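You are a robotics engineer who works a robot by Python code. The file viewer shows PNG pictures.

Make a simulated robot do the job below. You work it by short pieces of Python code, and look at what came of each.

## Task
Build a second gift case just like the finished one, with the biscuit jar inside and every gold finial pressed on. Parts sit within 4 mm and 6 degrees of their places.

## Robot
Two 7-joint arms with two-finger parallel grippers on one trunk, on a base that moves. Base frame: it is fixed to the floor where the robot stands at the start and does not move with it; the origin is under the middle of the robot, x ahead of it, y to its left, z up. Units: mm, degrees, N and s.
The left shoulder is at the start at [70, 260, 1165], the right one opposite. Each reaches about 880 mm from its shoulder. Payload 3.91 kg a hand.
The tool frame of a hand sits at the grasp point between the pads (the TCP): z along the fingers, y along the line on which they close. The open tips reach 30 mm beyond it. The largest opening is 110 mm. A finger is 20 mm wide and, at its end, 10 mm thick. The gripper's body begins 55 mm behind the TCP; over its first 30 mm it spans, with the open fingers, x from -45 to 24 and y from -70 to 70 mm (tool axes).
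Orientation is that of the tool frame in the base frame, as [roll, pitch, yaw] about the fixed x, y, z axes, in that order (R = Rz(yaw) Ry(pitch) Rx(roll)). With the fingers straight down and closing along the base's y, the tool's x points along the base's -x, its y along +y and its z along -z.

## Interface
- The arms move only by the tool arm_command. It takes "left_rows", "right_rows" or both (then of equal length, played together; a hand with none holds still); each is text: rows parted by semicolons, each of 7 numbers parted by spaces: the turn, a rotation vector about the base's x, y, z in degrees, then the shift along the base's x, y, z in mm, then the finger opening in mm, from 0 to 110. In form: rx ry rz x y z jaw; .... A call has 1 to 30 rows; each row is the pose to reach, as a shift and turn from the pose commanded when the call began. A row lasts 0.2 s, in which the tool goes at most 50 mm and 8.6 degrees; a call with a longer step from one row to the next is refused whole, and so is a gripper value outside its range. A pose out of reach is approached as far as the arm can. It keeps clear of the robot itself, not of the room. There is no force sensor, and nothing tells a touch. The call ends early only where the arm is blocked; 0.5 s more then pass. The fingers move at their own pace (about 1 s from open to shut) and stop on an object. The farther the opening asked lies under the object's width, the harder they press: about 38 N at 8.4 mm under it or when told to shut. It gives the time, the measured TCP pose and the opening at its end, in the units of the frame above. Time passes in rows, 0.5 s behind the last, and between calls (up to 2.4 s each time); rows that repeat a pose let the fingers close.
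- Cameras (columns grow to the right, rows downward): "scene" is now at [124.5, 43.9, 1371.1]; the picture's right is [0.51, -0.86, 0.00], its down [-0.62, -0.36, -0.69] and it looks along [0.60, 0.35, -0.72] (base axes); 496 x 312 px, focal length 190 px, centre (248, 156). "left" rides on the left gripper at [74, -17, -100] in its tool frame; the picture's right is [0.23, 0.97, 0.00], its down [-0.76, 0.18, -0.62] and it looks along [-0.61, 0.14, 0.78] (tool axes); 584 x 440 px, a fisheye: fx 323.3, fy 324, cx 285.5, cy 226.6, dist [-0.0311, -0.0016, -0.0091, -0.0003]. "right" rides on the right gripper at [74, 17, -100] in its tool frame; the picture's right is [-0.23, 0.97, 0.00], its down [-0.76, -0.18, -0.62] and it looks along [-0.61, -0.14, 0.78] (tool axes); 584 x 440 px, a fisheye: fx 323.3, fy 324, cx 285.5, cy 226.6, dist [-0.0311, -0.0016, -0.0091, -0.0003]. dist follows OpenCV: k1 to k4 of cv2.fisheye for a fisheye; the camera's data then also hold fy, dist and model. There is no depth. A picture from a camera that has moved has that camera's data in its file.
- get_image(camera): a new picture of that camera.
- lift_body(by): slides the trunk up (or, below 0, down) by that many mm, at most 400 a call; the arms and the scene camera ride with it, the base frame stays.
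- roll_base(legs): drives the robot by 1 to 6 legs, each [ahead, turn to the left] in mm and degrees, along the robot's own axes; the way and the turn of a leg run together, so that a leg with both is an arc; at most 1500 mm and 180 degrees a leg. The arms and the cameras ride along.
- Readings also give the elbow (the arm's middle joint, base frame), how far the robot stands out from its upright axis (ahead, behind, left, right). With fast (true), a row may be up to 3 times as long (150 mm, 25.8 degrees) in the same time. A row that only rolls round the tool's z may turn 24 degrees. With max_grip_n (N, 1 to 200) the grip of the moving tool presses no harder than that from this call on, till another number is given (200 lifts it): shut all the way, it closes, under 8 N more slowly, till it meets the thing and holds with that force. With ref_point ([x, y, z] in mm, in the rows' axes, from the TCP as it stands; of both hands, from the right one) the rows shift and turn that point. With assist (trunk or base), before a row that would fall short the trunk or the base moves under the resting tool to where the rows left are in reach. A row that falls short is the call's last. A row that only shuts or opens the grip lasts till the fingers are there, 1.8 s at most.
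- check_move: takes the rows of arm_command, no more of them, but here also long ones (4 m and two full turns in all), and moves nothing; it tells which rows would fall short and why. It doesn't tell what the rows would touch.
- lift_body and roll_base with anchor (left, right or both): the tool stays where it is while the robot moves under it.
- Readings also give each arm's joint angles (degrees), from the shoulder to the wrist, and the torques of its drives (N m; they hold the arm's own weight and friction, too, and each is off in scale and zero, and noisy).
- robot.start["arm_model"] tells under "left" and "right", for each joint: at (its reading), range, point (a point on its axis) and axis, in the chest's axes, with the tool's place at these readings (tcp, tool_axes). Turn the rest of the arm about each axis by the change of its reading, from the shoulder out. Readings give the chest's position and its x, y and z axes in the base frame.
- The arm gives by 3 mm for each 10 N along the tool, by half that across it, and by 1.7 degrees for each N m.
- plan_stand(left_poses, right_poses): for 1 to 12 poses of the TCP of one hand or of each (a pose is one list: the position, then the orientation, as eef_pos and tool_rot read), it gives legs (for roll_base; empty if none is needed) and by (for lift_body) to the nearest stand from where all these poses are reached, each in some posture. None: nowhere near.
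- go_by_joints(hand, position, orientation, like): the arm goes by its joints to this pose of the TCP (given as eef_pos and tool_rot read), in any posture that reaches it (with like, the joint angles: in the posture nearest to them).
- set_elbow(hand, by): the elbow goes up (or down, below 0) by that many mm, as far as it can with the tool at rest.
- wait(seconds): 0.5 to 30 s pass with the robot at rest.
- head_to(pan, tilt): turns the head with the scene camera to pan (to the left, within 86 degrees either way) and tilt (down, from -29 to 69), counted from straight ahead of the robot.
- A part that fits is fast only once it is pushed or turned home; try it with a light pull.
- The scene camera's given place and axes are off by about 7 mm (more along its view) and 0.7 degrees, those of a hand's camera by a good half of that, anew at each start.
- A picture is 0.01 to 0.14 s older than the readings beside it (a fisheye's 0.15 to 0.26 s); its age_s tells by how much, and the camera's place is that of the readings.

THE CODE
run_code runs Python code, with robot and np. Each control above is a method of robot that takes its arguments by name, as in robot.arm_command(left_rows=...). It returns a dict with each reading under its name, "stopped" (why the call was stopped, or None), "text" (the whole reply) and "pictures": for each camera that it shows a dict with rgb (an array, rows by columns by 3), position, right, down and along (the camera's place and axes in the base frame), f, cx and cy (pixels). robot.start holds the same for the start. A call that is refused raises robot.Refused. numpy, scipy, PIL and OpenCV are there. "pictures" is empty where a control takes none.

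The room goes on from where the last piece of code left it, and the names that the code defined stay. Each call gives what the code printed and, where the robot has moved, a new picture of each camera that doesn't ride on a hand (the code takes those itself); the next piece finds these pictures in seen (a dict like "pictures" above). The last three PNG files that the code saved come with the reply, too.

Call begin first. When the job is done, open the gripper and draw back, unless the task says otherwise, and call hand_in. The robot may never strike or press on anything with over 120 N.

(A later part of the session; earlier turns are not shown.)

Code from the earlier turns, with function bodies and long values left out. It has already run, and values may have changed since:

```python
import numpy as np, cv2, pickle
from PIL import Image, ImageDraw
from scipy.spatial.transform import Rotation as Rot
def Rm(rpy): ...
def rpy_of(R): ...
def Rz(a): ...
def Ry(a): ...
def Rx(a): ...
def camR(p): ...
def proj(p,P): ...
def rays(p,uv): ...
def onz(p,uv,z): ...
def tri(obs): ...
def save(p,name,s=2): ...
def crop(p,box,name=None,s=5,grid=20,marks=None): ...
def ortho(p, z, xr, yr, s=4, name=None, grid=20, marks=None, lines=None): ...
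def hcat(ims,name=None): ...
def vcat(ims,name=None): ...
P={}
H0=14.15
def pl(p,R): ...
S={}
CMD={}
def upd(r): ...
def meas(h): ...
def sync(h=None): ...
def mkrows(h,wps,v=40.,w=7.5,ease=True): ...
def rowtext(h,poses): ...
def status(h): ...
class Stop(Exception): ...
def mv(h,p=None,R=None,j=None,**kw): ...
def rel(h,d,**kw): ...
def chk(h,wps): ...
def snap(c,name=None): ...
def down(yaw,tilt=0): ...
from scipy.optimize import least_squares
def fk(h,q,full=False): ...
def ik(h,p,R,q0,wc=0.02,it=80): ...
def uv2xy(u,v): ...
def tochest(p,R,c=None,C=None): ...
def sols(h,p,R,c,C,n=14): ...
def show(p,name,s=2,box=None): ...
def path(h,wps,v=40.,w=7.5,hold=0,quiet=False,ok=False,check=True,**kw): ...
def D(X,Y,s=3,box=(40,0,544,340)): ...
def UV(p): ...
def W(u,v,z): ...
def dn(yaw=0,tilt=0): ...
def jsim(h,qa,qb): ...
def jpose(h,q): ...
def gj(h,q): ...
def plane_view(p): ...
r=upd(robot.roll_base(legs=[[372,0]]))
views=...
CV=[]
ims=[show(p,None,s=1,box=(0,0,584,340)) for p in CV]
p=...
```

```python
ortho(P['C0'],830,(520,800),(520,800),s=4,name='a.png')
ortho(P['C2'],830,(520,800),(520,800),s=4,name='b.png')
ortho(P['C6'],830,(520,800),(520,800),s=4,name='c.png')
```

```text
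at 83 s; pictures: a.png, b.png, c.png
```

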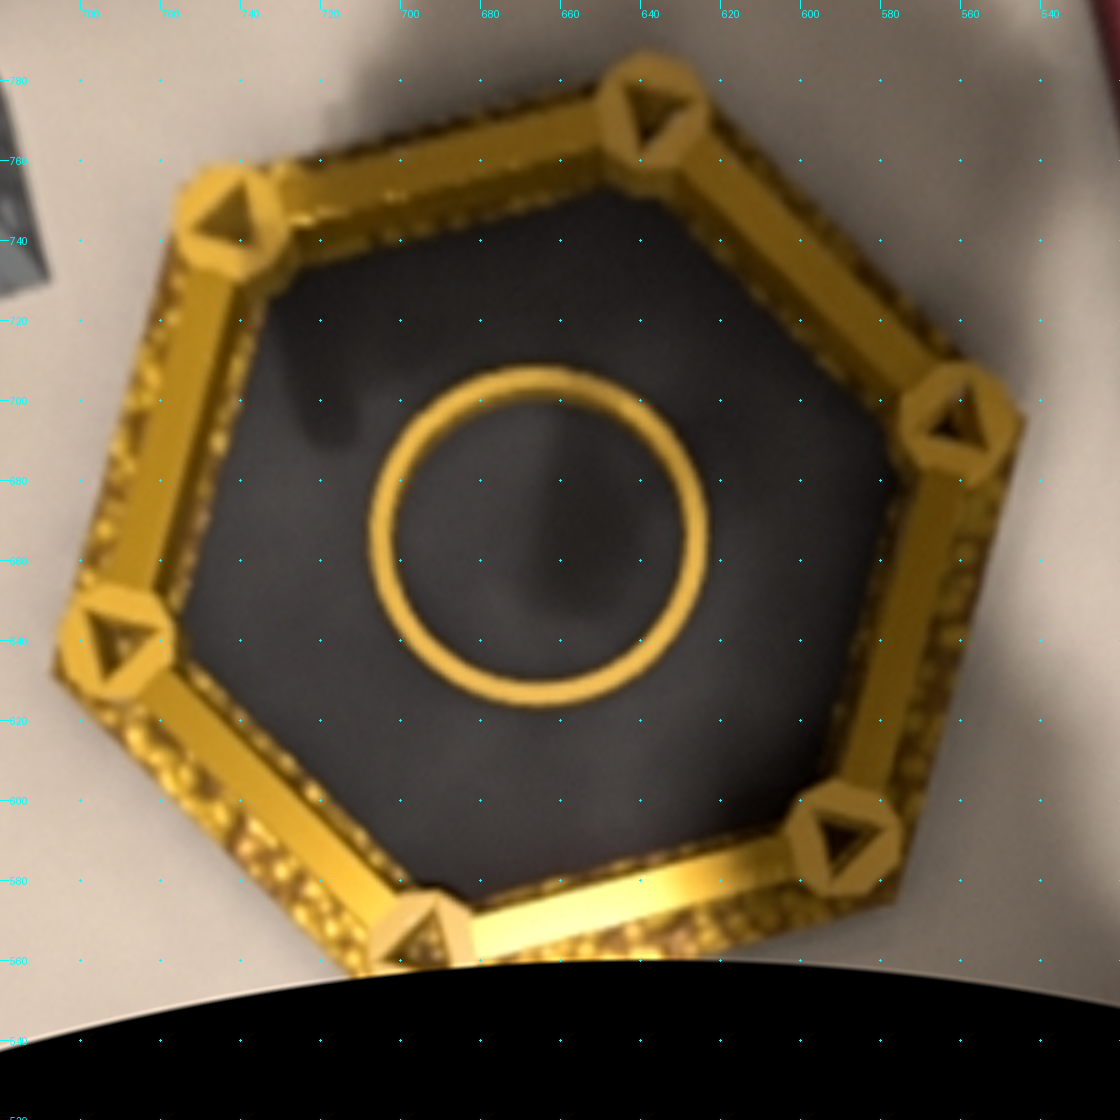

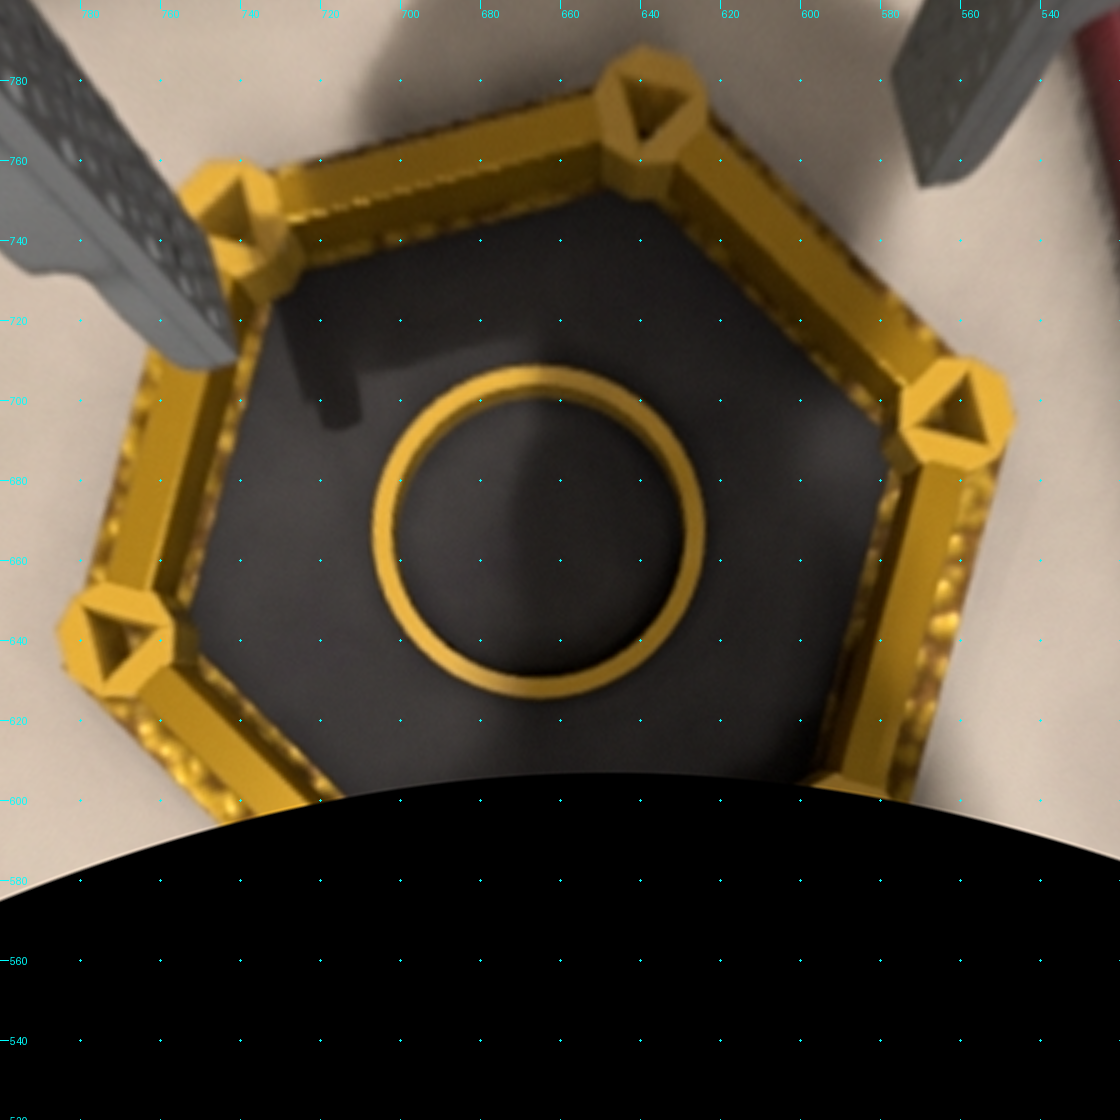

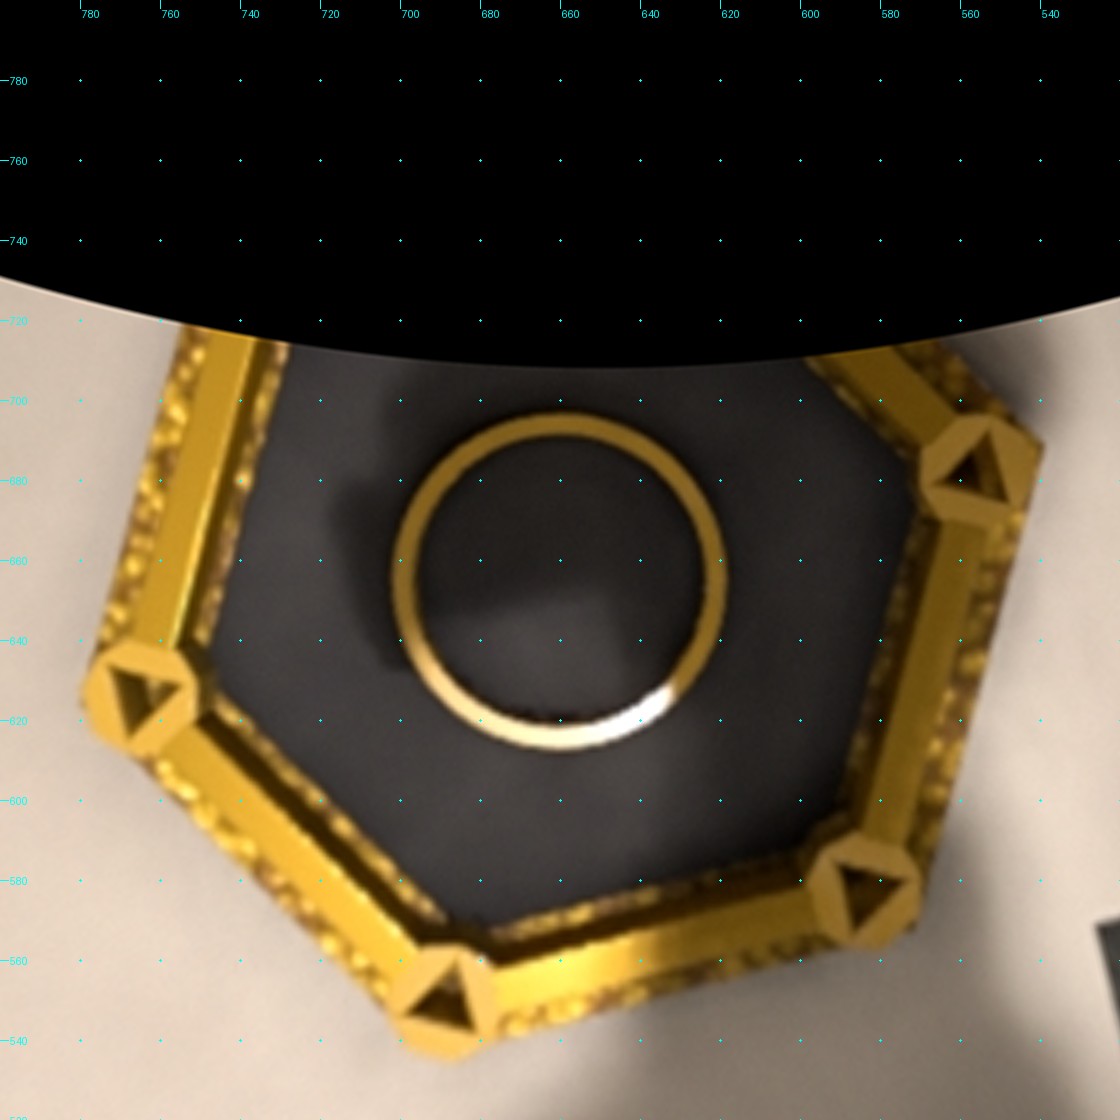

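```python
lib5=r'''
from scipy.ndimage import map_coordinates, gaussian_filter
from scipy.optimize import minimize
def lum(p):
    if 'lum' not in p:
        a=p['rgb'].astype(np.float32); p['lum']=np.log(gaussian_filter(0.5*a[...,0]+0.5*a[...,1],0.4)+12)
    return p['lum']
def samp(p,X,img=None):
    sh=X.shape[:-1]; uv=proj(p,X.reshape(-1,3)); img=lum(p) if img is None else img
    return map_coordinates(img,[uv[:,1],uv[:,0]],order=1,mode='nearest').reshape(sh)
def tripts(ang,rc,d):
    a=np.radians(ang+np.array([0,120,240])); V=rc*np.c_[np.cos(a),np.sin(a),0*a]; I=[];O=[]
    for k in range(3):
        A,B=V[k],V[(k+1)%3]; n=(A+B)/np.linalg.norm(A+B)
        for t in np.linspace(.15,.85,8):
            q=A+(B-A)*t; I.append(q-n*d); O.append(q+n*d)
    return np.array(I),np.array(O)
def findtri(p,c,ang,rc=11.,rng=10,d=0.7):
    I,O=tripts(ang,rc,max(d,1.1) if rng>3 else d); g=np.arange(-rng,rng+.1,.5); G=np.array([[x,y,0] for x in g for y in g])+c
    def sc(G,I,O):
        D=(samp(p,G[:,None]+O)-samp(p,G[:,None]+I)).reshape(len(G),3,-1); D=np.median(D,2)*.5+D.mean(2)*.5
        return np.sqrt(np.maximum(D,0)+.005).sum(1)
    s=sc(G,I,O); b=G[s.argmax()]
    I,O=tripts(ang,rc,d); g=np.arange(-1,1.01,.1); G=np.array([[x,y,0] for x in g for y in g])+b; s=sc(G,I,O)
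    return G[s.argmax()],s.max()
def maskok(p,uv,m=12):
    u,v=uv
    if not(m<u<584-m and m<v<300): return False
    if np.hypot(u-292,v-220)>315: return False
    return True
'''
open('lib5.py','w').write(lib5); exec(lib5)
def sockets(c,a,r=109.,z=830.): return np.array([[c[0]+r*np.cos(np.radians(a+60*k)),c[1]+r*np.sin(np.radians(a+60*k)),z] for k in range(6)])
A0=-14.2
obs=[]; tiles=[]
for i,p in enumerate(CV):
    # ring gives rough offset
    off=p['meas'][1]@np.array([-6.5,1,0])*1.0; off[2]=0
    SK=sockets(np.array([660.5,662.5])+off[:2],A0); row=[]
    for k in range(6):
        b,s=findtri(p,SK[k],A0+60*k+180,rng=6); uv=proj(p,b)[0]
        ok=maskok(p,uv) and s>1.2
        a=np.radians(A0+60*k+180+np.array([0,120,240,0])); T=b+11*np.c_[np.cos(a),np.sin(a),0*a]
        im=ortho(p,830,(SK[k][0]-18,SK[k][0]+18),(SK[k][1]-18,SK[k][1]+18),s=4,grid=0,lines=[T] if ok else None); ImageDraw.Draw(im).text((2,2),'%d %d %.2f'%(i,k,s),fill=(0,255,255)); row.append(im)
        if ok: obs.append((i,k,uv))
    tiles.append(vcat(row))
hcat(tiles,'a.png')
```

```text
at 83 s; pictures: a.png
```

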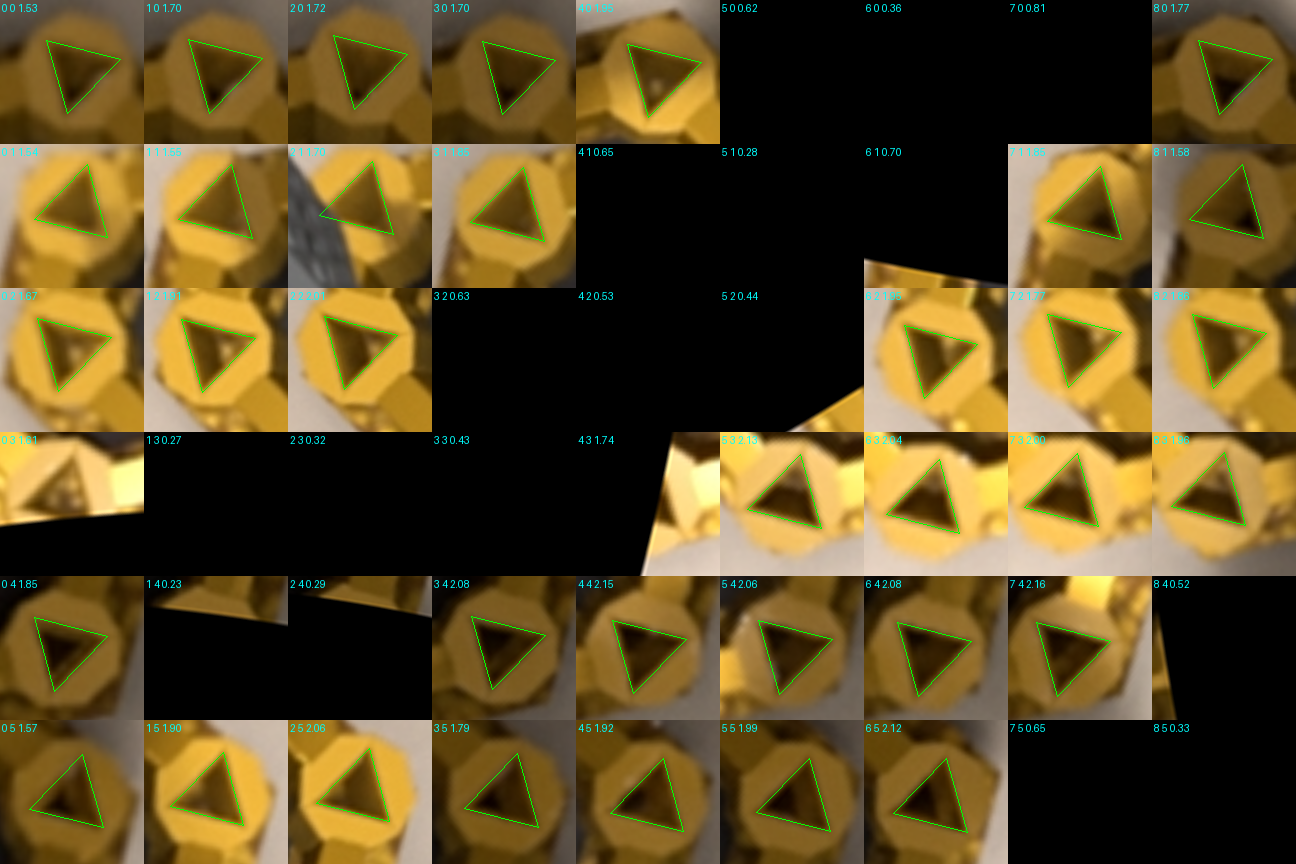

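```python
def dn2(yaw,tilt,roll=0): return Rz(H0+yaw)@Ry(-tilt)@Rx(roll)@np.diag([-1.,1,-1])
views2=[(800,500,1030,-270,-15,0),(780,480,1030,-180,-10,0),(790,480,1050,-90,0,0),(780,480,1000,0,-15,0),(730,470,940,0,30,0),(720,470,900,-10,45,0),(780,430,960,0,0,25),(780,530,980,0,0,-25)]
for i,(u,v,z,y,t,ro) in enumerate(views2):
    try: mv('right',W(u,v,z),dn2(y,t,ro),hold=1)
    except Stop as e: print(i,e); continue
    p=snap('right',f'C{len(CV)}'); CV.append(p)
ims=[show(p,None,s=1,box=(0,0,584,340)) for p in CV[9:]]
vcat([hcat(ims[i:i+3]) for i in range(0,len(ims),3)],'a.png')
```

```text
right t=84 pos [ 654.3  680.5 1031. ] err [0.8 0.1 1. ] rerr [ 0.   -0.    0.05] gap 110.0 q [130.8  -9.4 129.5  85.8  49.7  55.1 143.6]
right t=87 pos [ 637.3  655.8 1031.9] err [-1.69 -0.32  1.9 ] rerr [-0.17 -0.15  0.12] gap 110.0 q [128.  -17.8 109.2 104.8  65.5  26.5  45.6]
right t=91 pos [ 647.3  658.5 1051.2] err [-1.39 -0.06  1.2 ] rerr [ 0.   -0.    0.05] gap 110.0 q [131.5  -8.4 115.8  92.2  69.7  40.3 -36.1]
right t=94 pos [ 638.1  655.7 1000.6] err [-0.89 -0.42  0.6 ] rerr [-0.12  0.07  0.48] gap 110.0 q [ 128.6    2.3  127.2   84.8   72.    50.7 -119.6]
4 right hand would fall short: row 5, 6, 7 (row 5: the arm would meet the robot's body; short by 13.0 mm and 7.0 degrees; the last pose is in reach with the trunk moved by -50.0 mm; with assist the robot looks for a place from which the rows are in reach)
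5 right hand would fall short: row 5, 7, 8, 9, 10 (row 5: the arm would meet the robot's body; short by 7.0 mm and 3.0 degrees; another posture of the arm reaches the last pose; with assist the robot looks for a place from which the rows are in reach)
right t=95 pos [651.2 605.6 963.2] err [-0.02 -2.03  3.2 ] rerr [-0.05  0.19 -0.05] gap 110.0 q [ 129.9    7.4  118.   110.3   70.6   17.1 -153.3]
right t=97 pos [626.4 702.6 983.1] err [-0.37 -2.    3.1 ] rerr [ 0.02 -0.1   0.15] gap 110.0 q [ 119.   -17.2  121.7   81.5   60.4   54.1 -113.9]
at 97 s; pictures: scene, a.png
```

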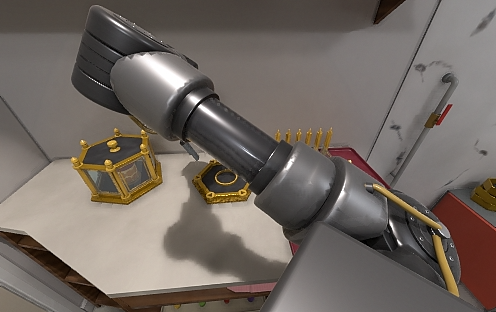

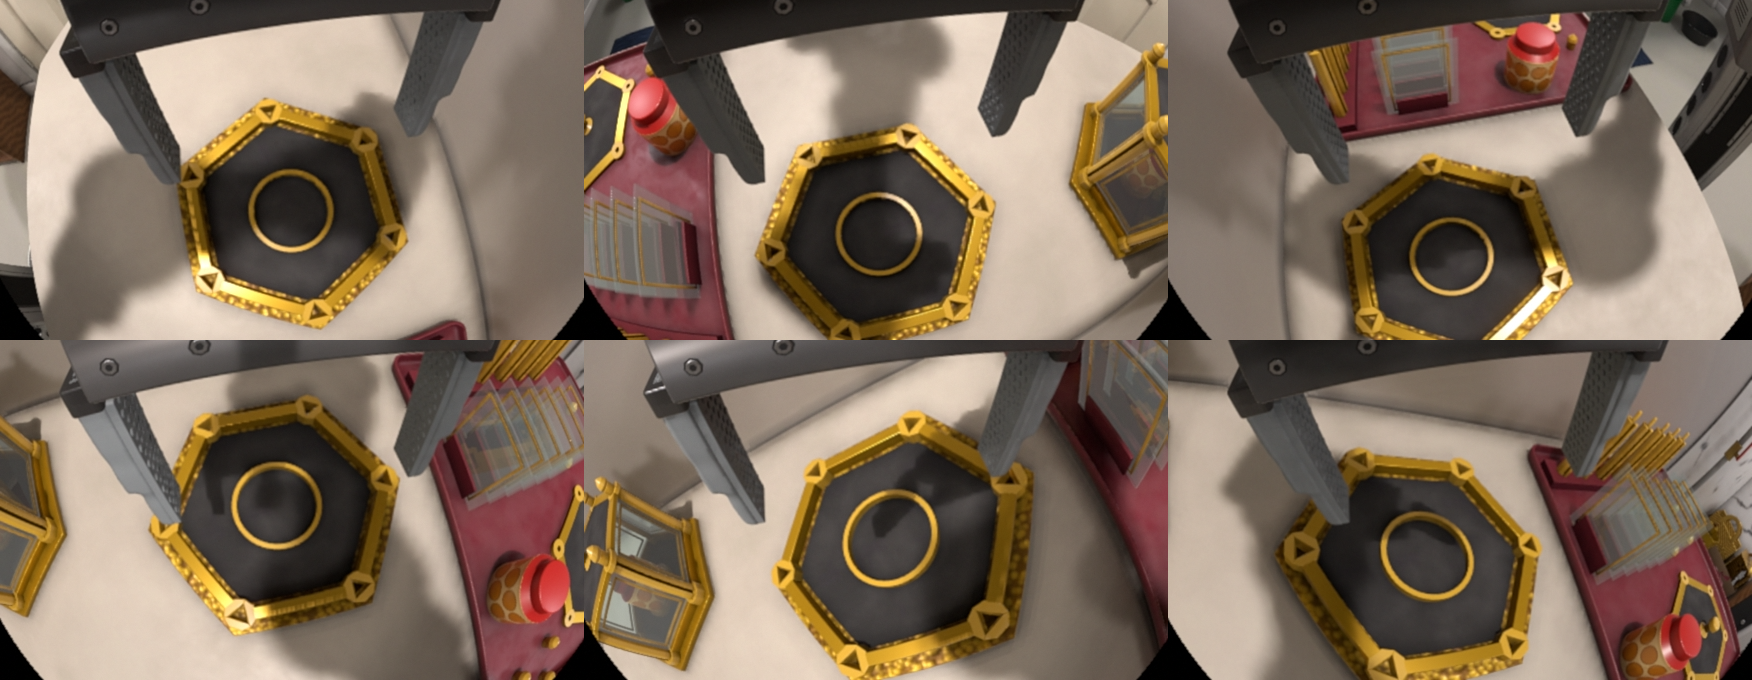

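```python
lib6=r'''
def orth(M):
    U,_,Vt=np.linalg.svd(M); return U@Vt
NOM={'right':(np.array([74,17,-100.]),orth(np.array([[-0.2265,-0.7617,-0.6073],[0.974,-0.1768,-0.1415],[0,-0.6235,0.7818]]))),
     'left':(np.array([74,-17,-100.]),orth(np.array([[0.2265,-0.7617,-0.6073],[0.974,0.1768,0.1415],[0,-0.6235,0.7818]])))}
MOUNT={k:(v[0].copy(),v[1].copy()) for k,v in NOM.items()}
def rawcam(p):
    if 'raw' not in p: p['raw']=(np.array(p['position'],float),camR(p))
    return p['raw']
def toolpose(p):
    # mean of the two independent readings (TCP and camera)
    h=p['cam']; t,Rc=NOM[h]; pc,RC=rawcam(p); e,R=p['meas']
    R2=RC@Rc.T; Rm_=orth(R+R2); return (e+pc-Rm_@t)/2,Rm_
def withpose(p,e,R,mount=None):
    rawcam(p); t,Rc=MOUNT[p['cam']] if mount is None else mount; q=dict(p); M=R@Rc
    q['position']=e+R@t; q['right'],q['down'],q['along']=M[:,0],M[:,1],M[:,2]; q['tool']=(e,R); return q
def cal(p): return withpose(p,*toolpose(p))
def rv(v): return Rot.from_rotvec(np.radians(v)).as_matrix()
'''
open('lib6.py','w').write(lib6); exec(lib6)
def bundle(views,obs,x0=None,h='right'):
    n=len(views); TP=[toolpose(p) for p in views]
    def unpack(x):
        m=(NOM[h][0]+x[0:3],rv(x[3:6])@NOM[h][1]); SK=sockets(x[6:8],x[8],x[9],x[10]); 
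        cams=[withpose(p,TP[i][0]+x[11+6*i:14+6*i],rv(x[14+6*i:17+6*i])@TP[i][1],m) for i,p in enumerate(views)]
        return m,SK,cams
    def res(x):
        m,SK,cams=unpack(x); r=[(proj(cams[i],SK[k])[0]-uv)/0.25 for i,k,uv in obs]
        return np.r_[np.concatenate(r),x[0:3]/4,x[3:6]/0.5,(x[11:].reshape(-1,6)/np.array([.6,.6,.6,.09,.09,.09])).ravel()]
    if x0 is None: x0=np.r_[np.zeros(6),660.5,662.5,A0,109,830]
    x0=np.r_[x0[:11],np.zeros(6*n)]
    s=least_squares(res,x0,loss='soft_l1',f_scale=2); cov=np.linalg.inv(s.jac.T@s.jac)
    r=res(s.x)[:2*len(obs)].reshape(-1,2)*.25
    print('x',s.x[:11],'\nsd',np.sqrt(np.diag(cov))[:11],'\nrms px',np.sqrt((r**2).mean()),'max',np.abs(r).max())
    return s.x,unpack(s.x),r
x,(m,SK,cams),r=bundle(CV[:9],obs)
MOUNT['right']=m
obs=[]
for i,p in enumerate(CV):
    pc=cal(p)
    for k in range(6):
        if not maskok(pc,proj(pc,SK[k])[0]): continue
        b,s=findtri(pc,SK[k],x[8]+60*k+180,rng=3.5); uv=proj(pc,b)[0]
        if s>1.45 and (i,k) not in [(2,1),(12,2)]: obs.append((i,k,uv))
x,(m,SK,cams),r=bundle(CV,obs,x)
MOUNT['right']=m; XB=x
print(x[11:].reshape(-1,6))
print([(o[0],o[1],rr.round(1)) for o,rr in zip(obs,r) if np.abs(rr).max()>.5])
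for cm in cams: print(cm['tool'][0]-cm['cmd'][0],np.degrees(Rot.from_matrix(cm['tool'][1]@cm['cmd'][1].T).as_rotvec()))
```

```text
x [  7.03   1.58   0.06   0.41   0.05   0.14 660.96 662.88 -15.25 108.64 830.17] 
sd [0.64 0.84 4.   0.15 0.11 0.4  0.3  0.29 0.41 0.69 4.35] 
rms px 0.16067245706920297 max 0.41900994536899816
x [  7.48   0.84   1.31   0.24  -0.    -0.14 660.8  663.05 -14.96 109.18 827.42] 
sd [0.49 0.54 1.29 0.09 0.08 0.2  0.22 0.22 0.2  0.48 1.14] 
rms px 0.21759680069431908 max 0.7539338077633886
[[-0.17 -0.46 -0.12 -0.06  0.01 -0.03]
 [-0.27 -0.18 -0.37 -0.02  0.04 -0.02]
 [ 0.43 -0.91 -0.67 -0.04 -0.   -0.08]
 [-0.26  0.21  0.23  0.02  0.01 -0.1 ]
 [-0.07  0.23 -0.12  0.01  0.03  0.04]
 [-0.02  0.32 -0.56  0.04  0.02  0.14]
 [ 0.17  0.31 -0.36  0.    0.   -0.02]
 [ 0.05  0.2   0.28  0.07 -0.04  0.62]
 [-0.67 -0.03  0.27  0.02  0.01  0.16]
 [-0.66 -0.17  0.06 -0.03  0.09 -0.07]
 [ 0.36  0.34  0.28  0.03 -0.02  0.06]
 [ 0.54 -1.26  0.72 -0.09 -0.05 -0.06]
 [ 0.89 -0.15  0.07 -0.03 -0.03 -0.39]
 [ 0.13  0.79  0.21  0.13  0.02  0.03]
 [-0.38  0.34  0.03  0.01 -0.04 -0.  ]]
[(10, 4, array([0.6, 0.2])), (13, 3, array([ 0.3, -0.6])), (13, 4, array([-0.3,  0.8])), (13, 5, array([ 0.1, -0.6]))]
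[-1.1  -0.58 -0.48] [-0.03  0.18 -0.09]
[-0.52 -3.65  1.08] [-0.03  0.19 -0.08]
[ 0.55 -3.76  0.79] [-0.02  0.13 -0.05]
[-1.66 -1.89  1.34] [ 0.25 -0.22 -0.11]
[-0.79 -1.68  0.57] [ 0.1  -0.1   0.12]
[-1.06 -0.55  2.39] [-0.   -0.24 -0.11]
[-0.63 -0.53  1.59] [-0.   -0.01 -0.09]
[-1.75 -1.27  1.29] [-0.08  0.    0.51]
[-1.66 -0.9   0.49] [-0.02  0.04 -0.15]
[-0.36 -0.18  0.94] [-0.02  0.07 -0.08]
[-1.74 -0.46  2.14] [-0.17 -0.16  0.15]
[-0.61 -1.52  1.25] [-0.14 -0.1   0.01]
[-0.53 -0.57  0.47] [-0.14  0.05  0.01]
[-0.03 -1.01  1.77] [0.05 0.19 0.01]
[ 0.12 -1.73  2.46] [ 0.03 -0.12  0.1 ]
at 97 s; pictures: none, as the robot has not moved
```

```python
def toolcam(p):
    return withpose(p,np.zeros(3),np.eye(3))
def overlay(p,polys,box=(0,0,584,340),s=3,name=None,rot=True,col=(0,255,0),pts=None):
    im=crop(p,box,None,s=s,grid=0); d=ImageDraw.Draw(im)
    for L in polys:
        L=np.array(L,float); LL=np.concatenate([np.linspace(a,b,8) for a,b in zip(L[:-1],L[1:])]) if len(L)<12 else L
        uv=(proj(p,LL)-np.array(box[:2])+.5)*s; d.line([tuple(x) for x in uv],fill=col)
    if pts is not None:
        for X,Y in (proj(p,pts)-np.array(box[:2])+.5)*s: d.ellipse([X-2,Y-2,X+2,Y+2],outline=(255,0,255))
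    if rot: im=im.rotate(180)
    if name: im.save(name)
    return im
mv('right',W(790,470,1040),dn(0,0))
mv('right',W(800,470,1040),dn(0,0),j=30,hold=5); p30=snap('right')
mv('right',None,None,j=0,hold=5); p0_=snap('right')
def fingers(g): return [[[-10,s*g/2,0],[-10,s*g/2,30],[10,s*g/2,30],[10,s*g/2,0]] for s in (1,-1)]+[[[10,s*g/2,30],[10,s*(g/2+10),30],[10,s*(g/2+10),0]] for s in (1,-1)]
a=overlay(toolcam(CV[7]),fingers(110),box=(130,120,450,260),s=5)
b=overlay(toolcam(p30),fingers(p30['gap']),box=(210,120,370,260),s=5); c_=overlay(toolcam(p0_),fingers(p0_['gap']),box=(210,120,370,260),s=5)
vcat([a,hcat([b,c_])],'a.png')
```

```text
right t=99 pos [ 649.9  646.5 1040.7] err [-1.23 -2.36  0.7 ] rerr [ 0.05 -0.19 -0.05] gap 110.0 q [ 132.    -8.   116.5   95.4   66.3   39.5 -130.4]
right t=101 pos [ 659.   650.1 1041.4] err [-1.83 -1.21  1.4 ] rerr [-0.07 -0.12 -0.05] gap 29.8 q [ 131.5   -6.4  117.2   92.4   66.4   40.3 -128.9]
right t=103 pos [ 659.1  650.3 1041.2] err [-1.73 -1.01  1.2 ] rerr [-0.07 -0.12 -0.05] gap 0.3 q [ 131.5   -6.4  117.3   92.3   66.4   40.3 -128.8]
at 103 s; pictures: scene, a.png
```

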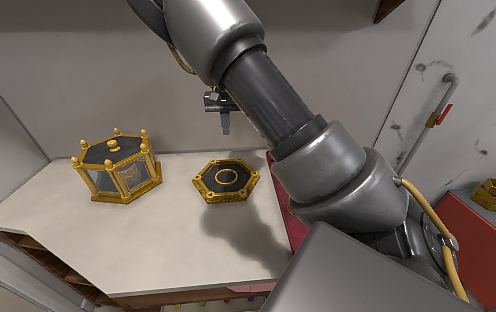

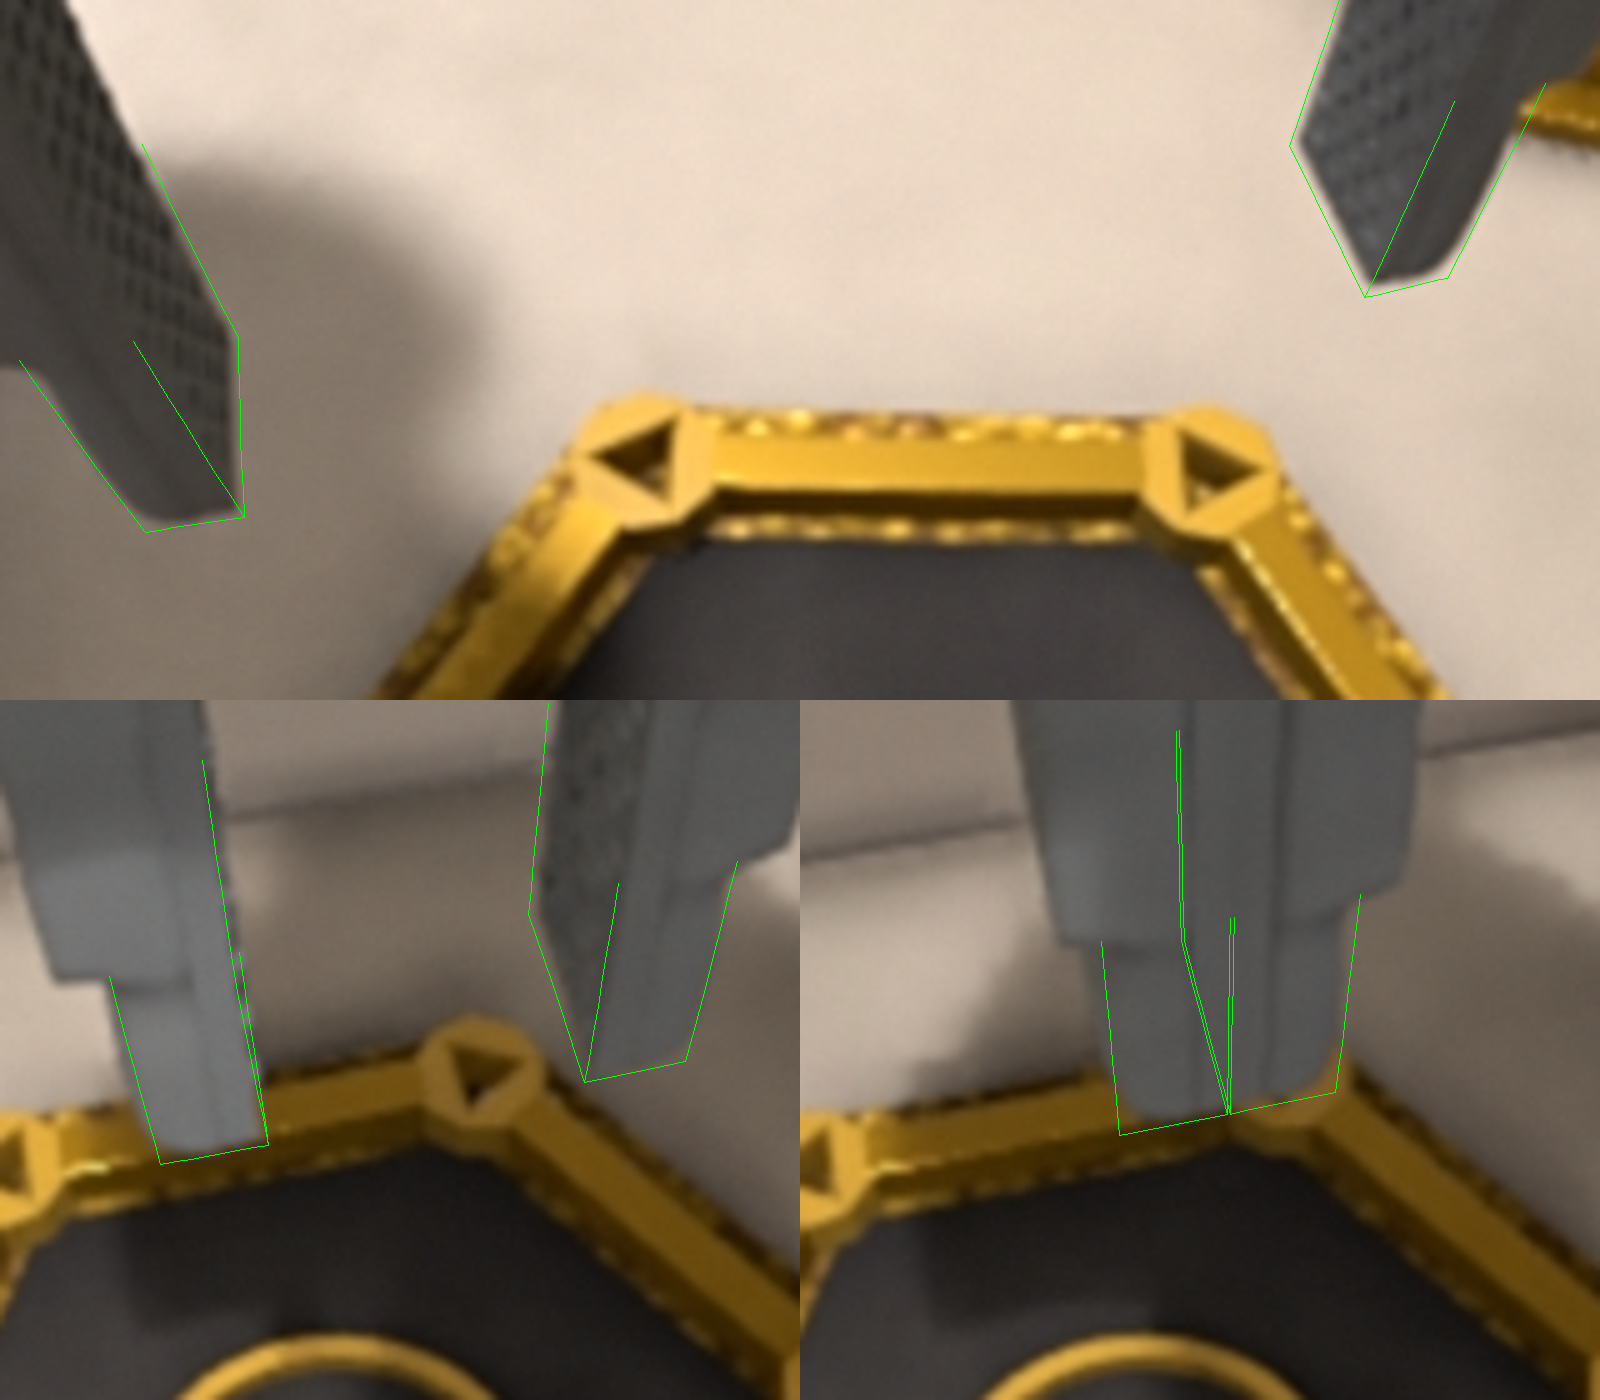

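```python
mv('right',W(850,290,1060),dn(0,5),j=110,hold=2); a=cal(snap('right','PA'))
mv('right',W(860,180,1050),dn(0,10),hold=1); b=cal(snap('right','PB'))
mv('right',W(880,80,1040),dn(-5,15),hold=1); c_=cal(snap('right','PC'))
B=(40,0,544,340)
show(a,'a.png',s=3,box=B); show(b,'b.png',s=3,box=B); show(c_,'c.png',s=3,box=B)
```

```text
right t=105 pos [ 753.4  486.3 1061.3] err [ 0.08 -2.69  1.3 ] rerr [0.02 0.32 0.16] gap 110.2 q [ 134.     9.   101.7   92.1   64.8   38.2 -151.7]
right t=106 pos [ 788.1  386.3 1052.2] err [-1.8   1.52  2.2 ] rerr [-0.17 -0.15  0.22] gap 110.2 q [ 135.3   18.4   93.5   93.1   62.8   31.6 -165.9]
right t=107 pos [ 832.3  291.8 1038.4] err [-1.44 -0.9  -1.6 ] rerr [0.16 0.23 0.2 ] gap 110.2 q [ 138.8   30.5   89.4   85.3   60.3   28.  -168.2]
at 107 s; pictures: scene, a.png, b.png, c.png
```

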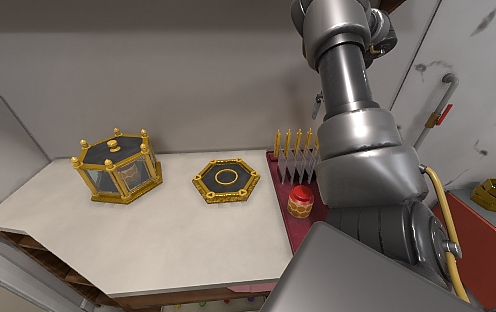

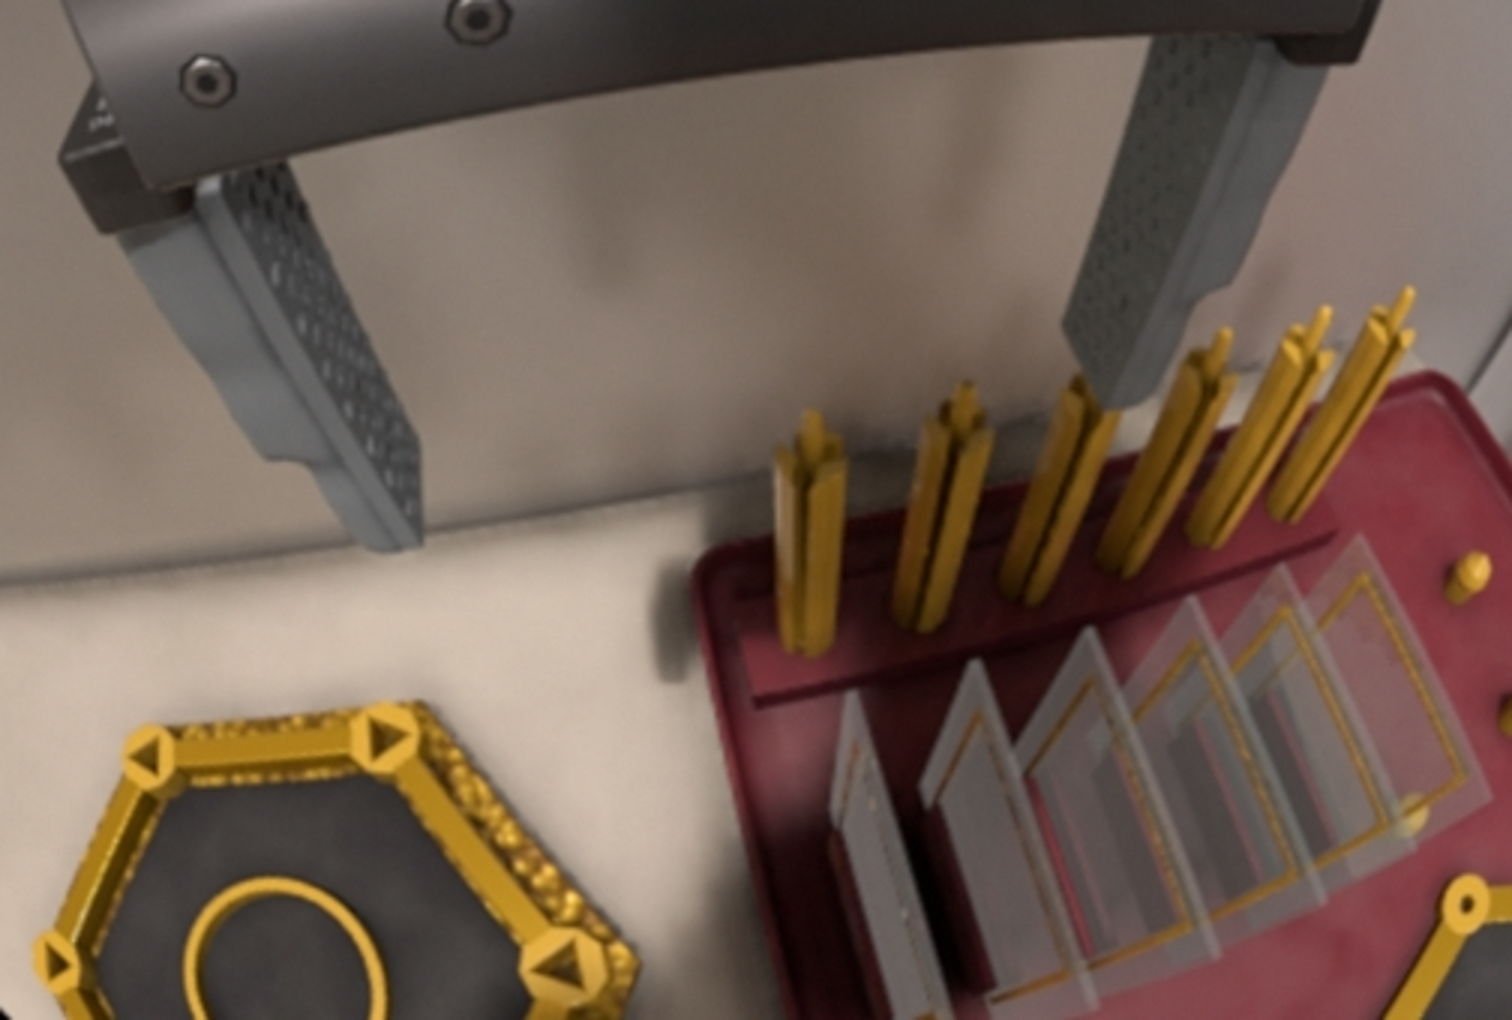

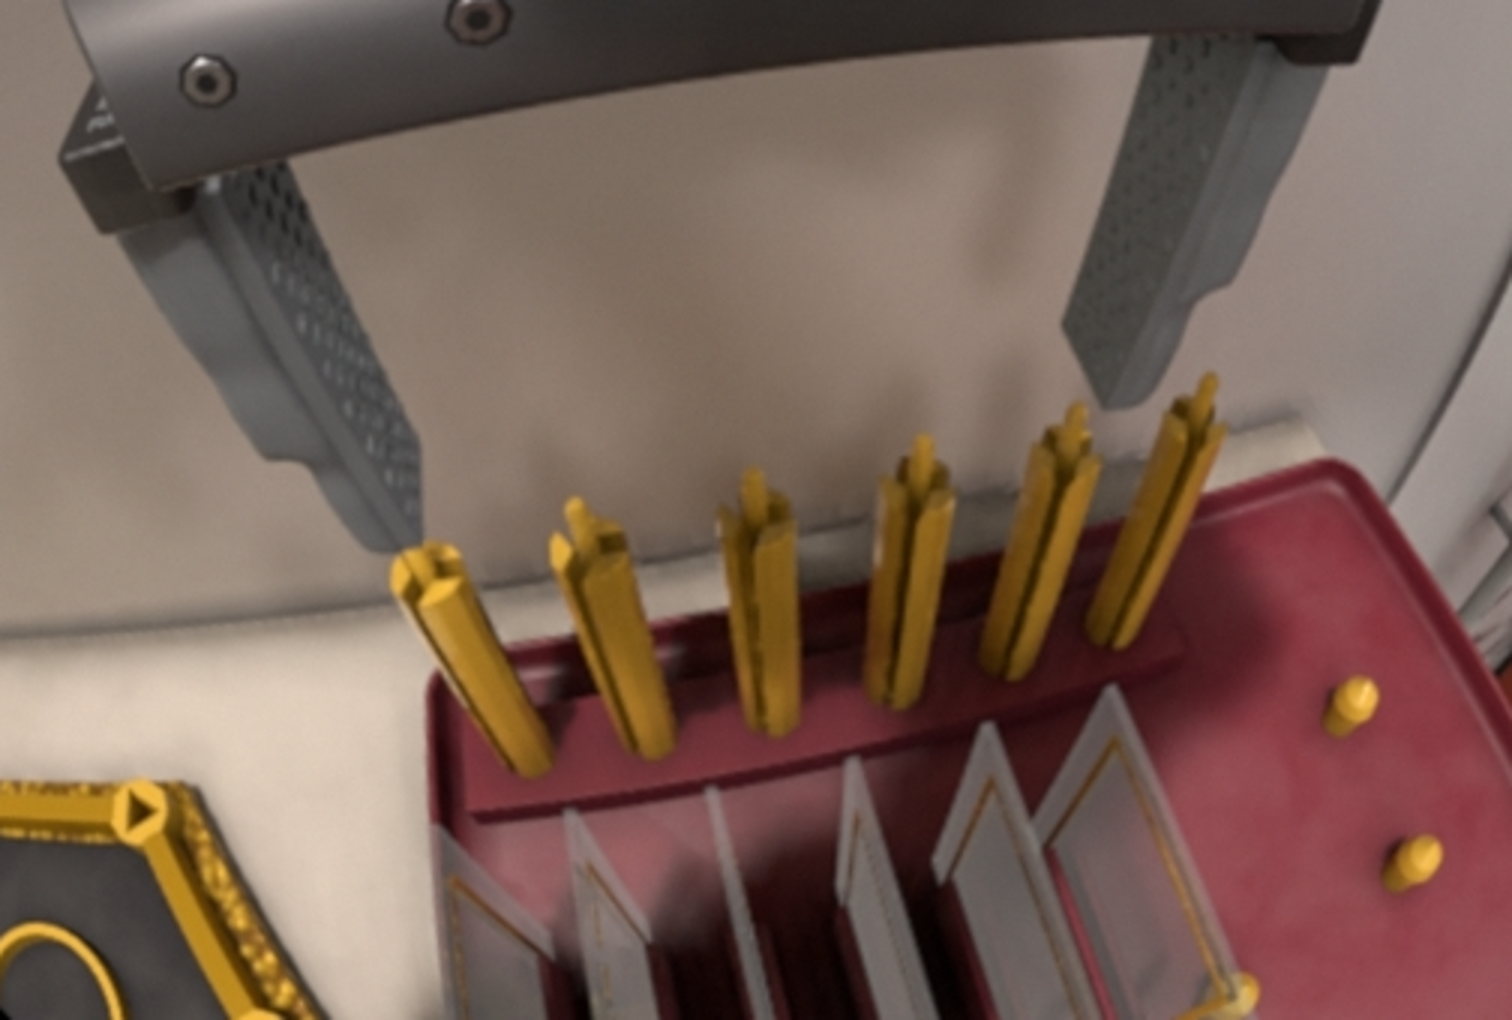

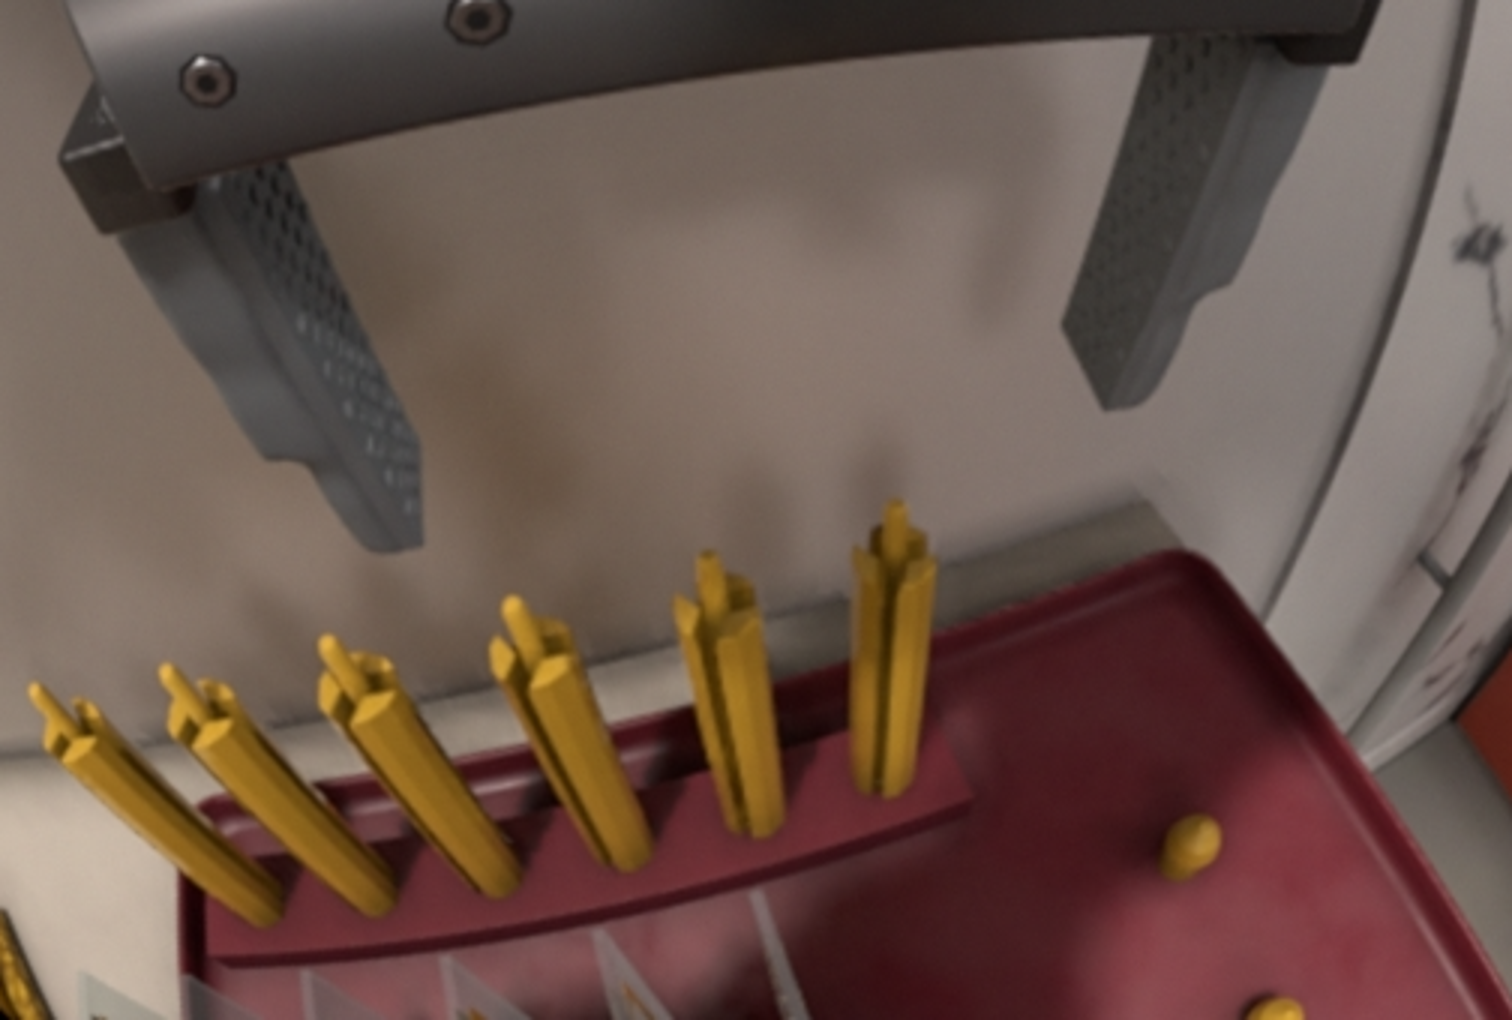

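```python
a,b,c_=[cal(P[n]) for n in ('PA','PB','PC')]; r1=cal(P['R1'])
def T(*o):
    X,e=tri([(p,D(*uv)) for p,uv in o]); return UV(X),e
print('pin1',T((a,(813,413)),(c_,(35,686)),(r1,(736,246))))
print('pin2',T((a,(967,384)),(b,(574,501)),(c_,(166,666)),(r1,(835,199))))
print('pin3',T((b,(753,472)),(c_,(327,638)),(r1,(924,159))))
print('pin4',T((a,(1226,330)),(b,(924,438)),(c_,(511,600)),(r1,(1005,126))))
print('pin5',T((a,(1327,308)),(b,(1079,406)),(c_,(708,554)),(r1,(1075,97))))
print('pin6',T((a,(1411,289)),(b,(1210,376)),(c_,(897,502)),(r1,(1136,72))))
print('rack front-left',T((a,(752,697)),(b,(470,812)),(c_,(207,957))))
print('pane far top 2',T((a,(976,659)),(b,(570,810)),(r1,(901,388))))
print('pane far top 3',T((a,(1090,627)),(b,(711,790)),(c_,(307,973)),(r1,(971,351))))
print('pane far top 4',T((a,(1192,596)),(b,(852,757)),(c_,(445,958)),(r1,(1035,315))))
print('pane far top 6',T((a,(1360,534)),(b,(1113,684)),(c_,(757,892))))
print('pane near top 6',T((a,(1492,800)),(r1,(1308,406))))
print('pane near top 3',T((a,(1218,955)),(r1,(1146,544))))
print('finial',T((a,(1482,556)),(b,(1362,688)),(c_,(1200,828))))
print('base1',UV(onz(a,D(809,657),822)),UV(onz(b,D(531,779),822)))
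```

```text
pin1 (array([913.72, 262.88, 953.76]), array([0.65, 0.19, 0.46]))
pin2 (array([913.81, 219.72, 954.48]), array([0.17, 1.35, 0.74, 0.52]))
pin3 (array([913.92, 175.81, 954.01]), array([0.7 , 0.55, 0.21]))
pin4 (array([913.41, 131.99, 954.17]), array([0.22, 1.01, 0.45, 0.76]))
pin5 (array([913.33,  87.76, 953.71]), array([0.32, 1.07, 0.51, 0.87]))
pin6 (array([913.24,  43.73, 953.56]), array([0.3 , 1.23, 0.38, 1.12]))
rack front-left (array([893.76, 288.09, 820.79]), array([0.21, 0.96, 1.01]))
pane far top 2 (array([848.66, 234.87, 921.78]), array([0.34, 0.31, 0.65]))
pane far top 3 (array([848.77, 200.74, 919.09]), array([0.99, 1.04, 1.01, 0.61]))
pane far top 4 (array([848.72, 167.01, 919.04]), array([0.47, 1.44, 0.82, 1.  ]))
pane far top 6 (array([848.87,  98.79, 919.06]), array([0.18, 1.03, 1.07]))
pane near top 6 (array([748.72,  98.91, 918.43]), array([0.01, 0.01]))
pane near top 3 (array([750.1 , 198.8 , 914.22]), array([0.07, 0.07]))
finial (array([845.67, -38.59, 832.54]), array([1.08, 0.6 , 1.11]))
Traceback (most recent call last):
  File "code40", line 19, in <module>
    print('base1',UV(onz(a,D(809,657),822)),UV(onz(b,D(531,779),822)))
                  ~~^^^^^^^^^^^^^^^^^^^^^^^
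  File "code15", line 3, in UV
    a=np.radians(H0); p=np.array(p,float); return np.r_[p[0]*np.cos(a)+p[1]*np.sin(a),-p[0]*np.sin(a)+p[1]*np.cos(a),p[2:]]
                                                                       ~^^^
IndexError: index 1 is out of bounds for axis 0 with size 1
at 107 s; pictures: none, as the robot has not moved
```

```python
print(UV(CMD['left'][0]),rpy_of(CMD['left'][1]),S['left_joint angles'],UV(np.r_[XB[6:8],0]))
for tl,yw in [(45,-45),(35,-40),(55,-35)]:
    print(tl,chk('left',[(W(300,850,1080),dn(10,15)),(W(480,740,1000),dn(-25,35)),(W(620,650,930),dn(yw,tl))]))
```

```text
[ 132.89  964.79 1084.8 ] [-179.9   -0.1 -120.3] [-16.1, 138.7, 31.5, 120.1, -67.7, 42.2, 149.8] [802.84 481.39   0.  ]
45 left hand would fall short: row 2, 3 (row 2: joint 2 at its end (1 is at the shoulder); short by 193.0 mm and 34.0 degrees; another posture of the arm reaches the last pose; with assist the robot looks for a place from which the rows are in reach)
35 left hand would fall short: row 2, 3 (row 2: joint 2 at its end (1 is at the shoulder); short by 193.0 mm and 34.0 degrees; another posture of the arm reaches the last pose; with assist the robot looks for a place from which the rows are in reach)
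55 left hand would fall short: row 2, 3 (row 2: joint 2 at its end (1 is at the shoulder); short by 193.0 mm and 34.0 degrees; another posture of the arm reaches the last pose; with assist the robot looks for a place from which the rows are in reach)
at 107 s; pictures: scene
```

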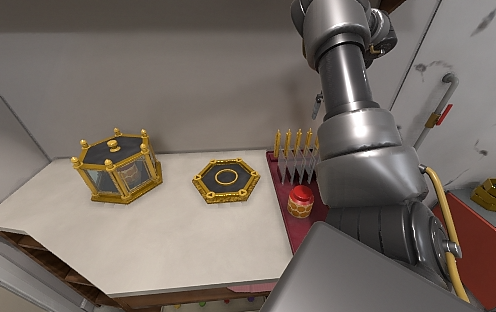

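```python
c=np.array(S['chest position']); C=np.array(S['chest axes']).T
for tp,tR in [(W(620,650,930),dn(-45,45)),(W(620,650,930),dn(-30,55)),(W(600,600,930),dn(-25,45))]:
    print(UV(tp))
    for q,m,el in sols('left',tp,tR,c,C,n=25): print('    ',q.round(0),round(m),UV(el).round(0))
```

```text
[620. 650. 930.]
     [ 95.  -1. -95.  82. -41.  10.  88.] 22 [ 273.  887. 1131.]
     [ 83.  -3. -72.  77. -62.  -1.  75.] 20 [ 280.  878. 1062.]
[620. 650. 930.]
     [ 84.   4. -84.  93. -40. -14.  93.] 27 [ 252.  910. 1063.]
     [ 102.    1. -112.   95.  -15.   -8.  109.] 24 [ 260.  894. 1170.]
     [ 72.   1. -65.  91. -56. -22.  83.] 24 [254. 887. 994.]
[600. 600. 930.]
     [ 94.  -4. -90.  96. -49. -18. 115.] 19 [ 288.  868. 1124.]
at 107 s; pictures: none, as the robot has not moved
```

```python
tp,tR=W(360,760,1070),dn(-10,35)
q,e,m,el=ik('left',*tochest(tp,tR),[95,-1,-95,82,-41,10,88]); print(q.round(),e,m,UV(c+C@el))
jsim('left',S['left_joint angles'],q)
print(gj('left',q)); print(UV(S['left_elbow']))
```

```text
[127.  32. -91. 135. -58.   6. 149.] 2.0491644369123185e-13 8.591766820023736 [  48.56  958.72 1301.51]
from [ 131.  964. 1085.] to [ 360.  760. 1070.] dev 94 min [  50.  760. 1012.] max [ 360. 1000. 1089.] elbow max [  49. 1019. 1376.]
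refused it found no way there; nothing moved
False
[-111.31  887.95 1378.5 ]
at 107 s; pictures: scene
```

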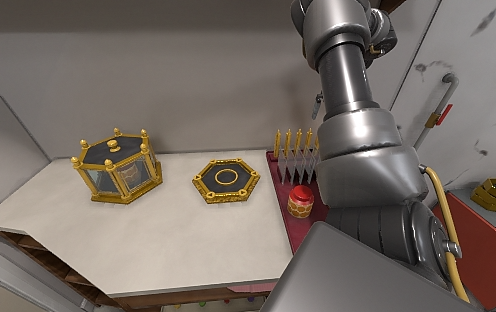

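```python
r=upd(robot.set_elbow(hand='left',by=-120)); print(status('left'),UV(S['left_elbow']))
print(chk('left',[(W(200,930,1080),dn(45,25)),(W(280,880,1070),dn(30,45))]))
```

```text
left t=108 pos [-108.4  968.3 1084.7] err [-1.4  0.3 -0.1] rerr [ 0.09 -0.05  0.1 ] gap 110.1 q [-24.4 132.   47.9 119.2 -82.2  39.9 148.3] [-113.68  924.34 1341.  ]
left hand would fall short: row 1, 2 (row 1: joint 7 at its end (1 is at the shoulder); short by 7.0 mm and 2.0 degrees; the last pose is in reach with the trunk moved by -100.0 mm; with assist the robot looks for a place from which the rows are in reach)
at 108 s; pictures: scene
```

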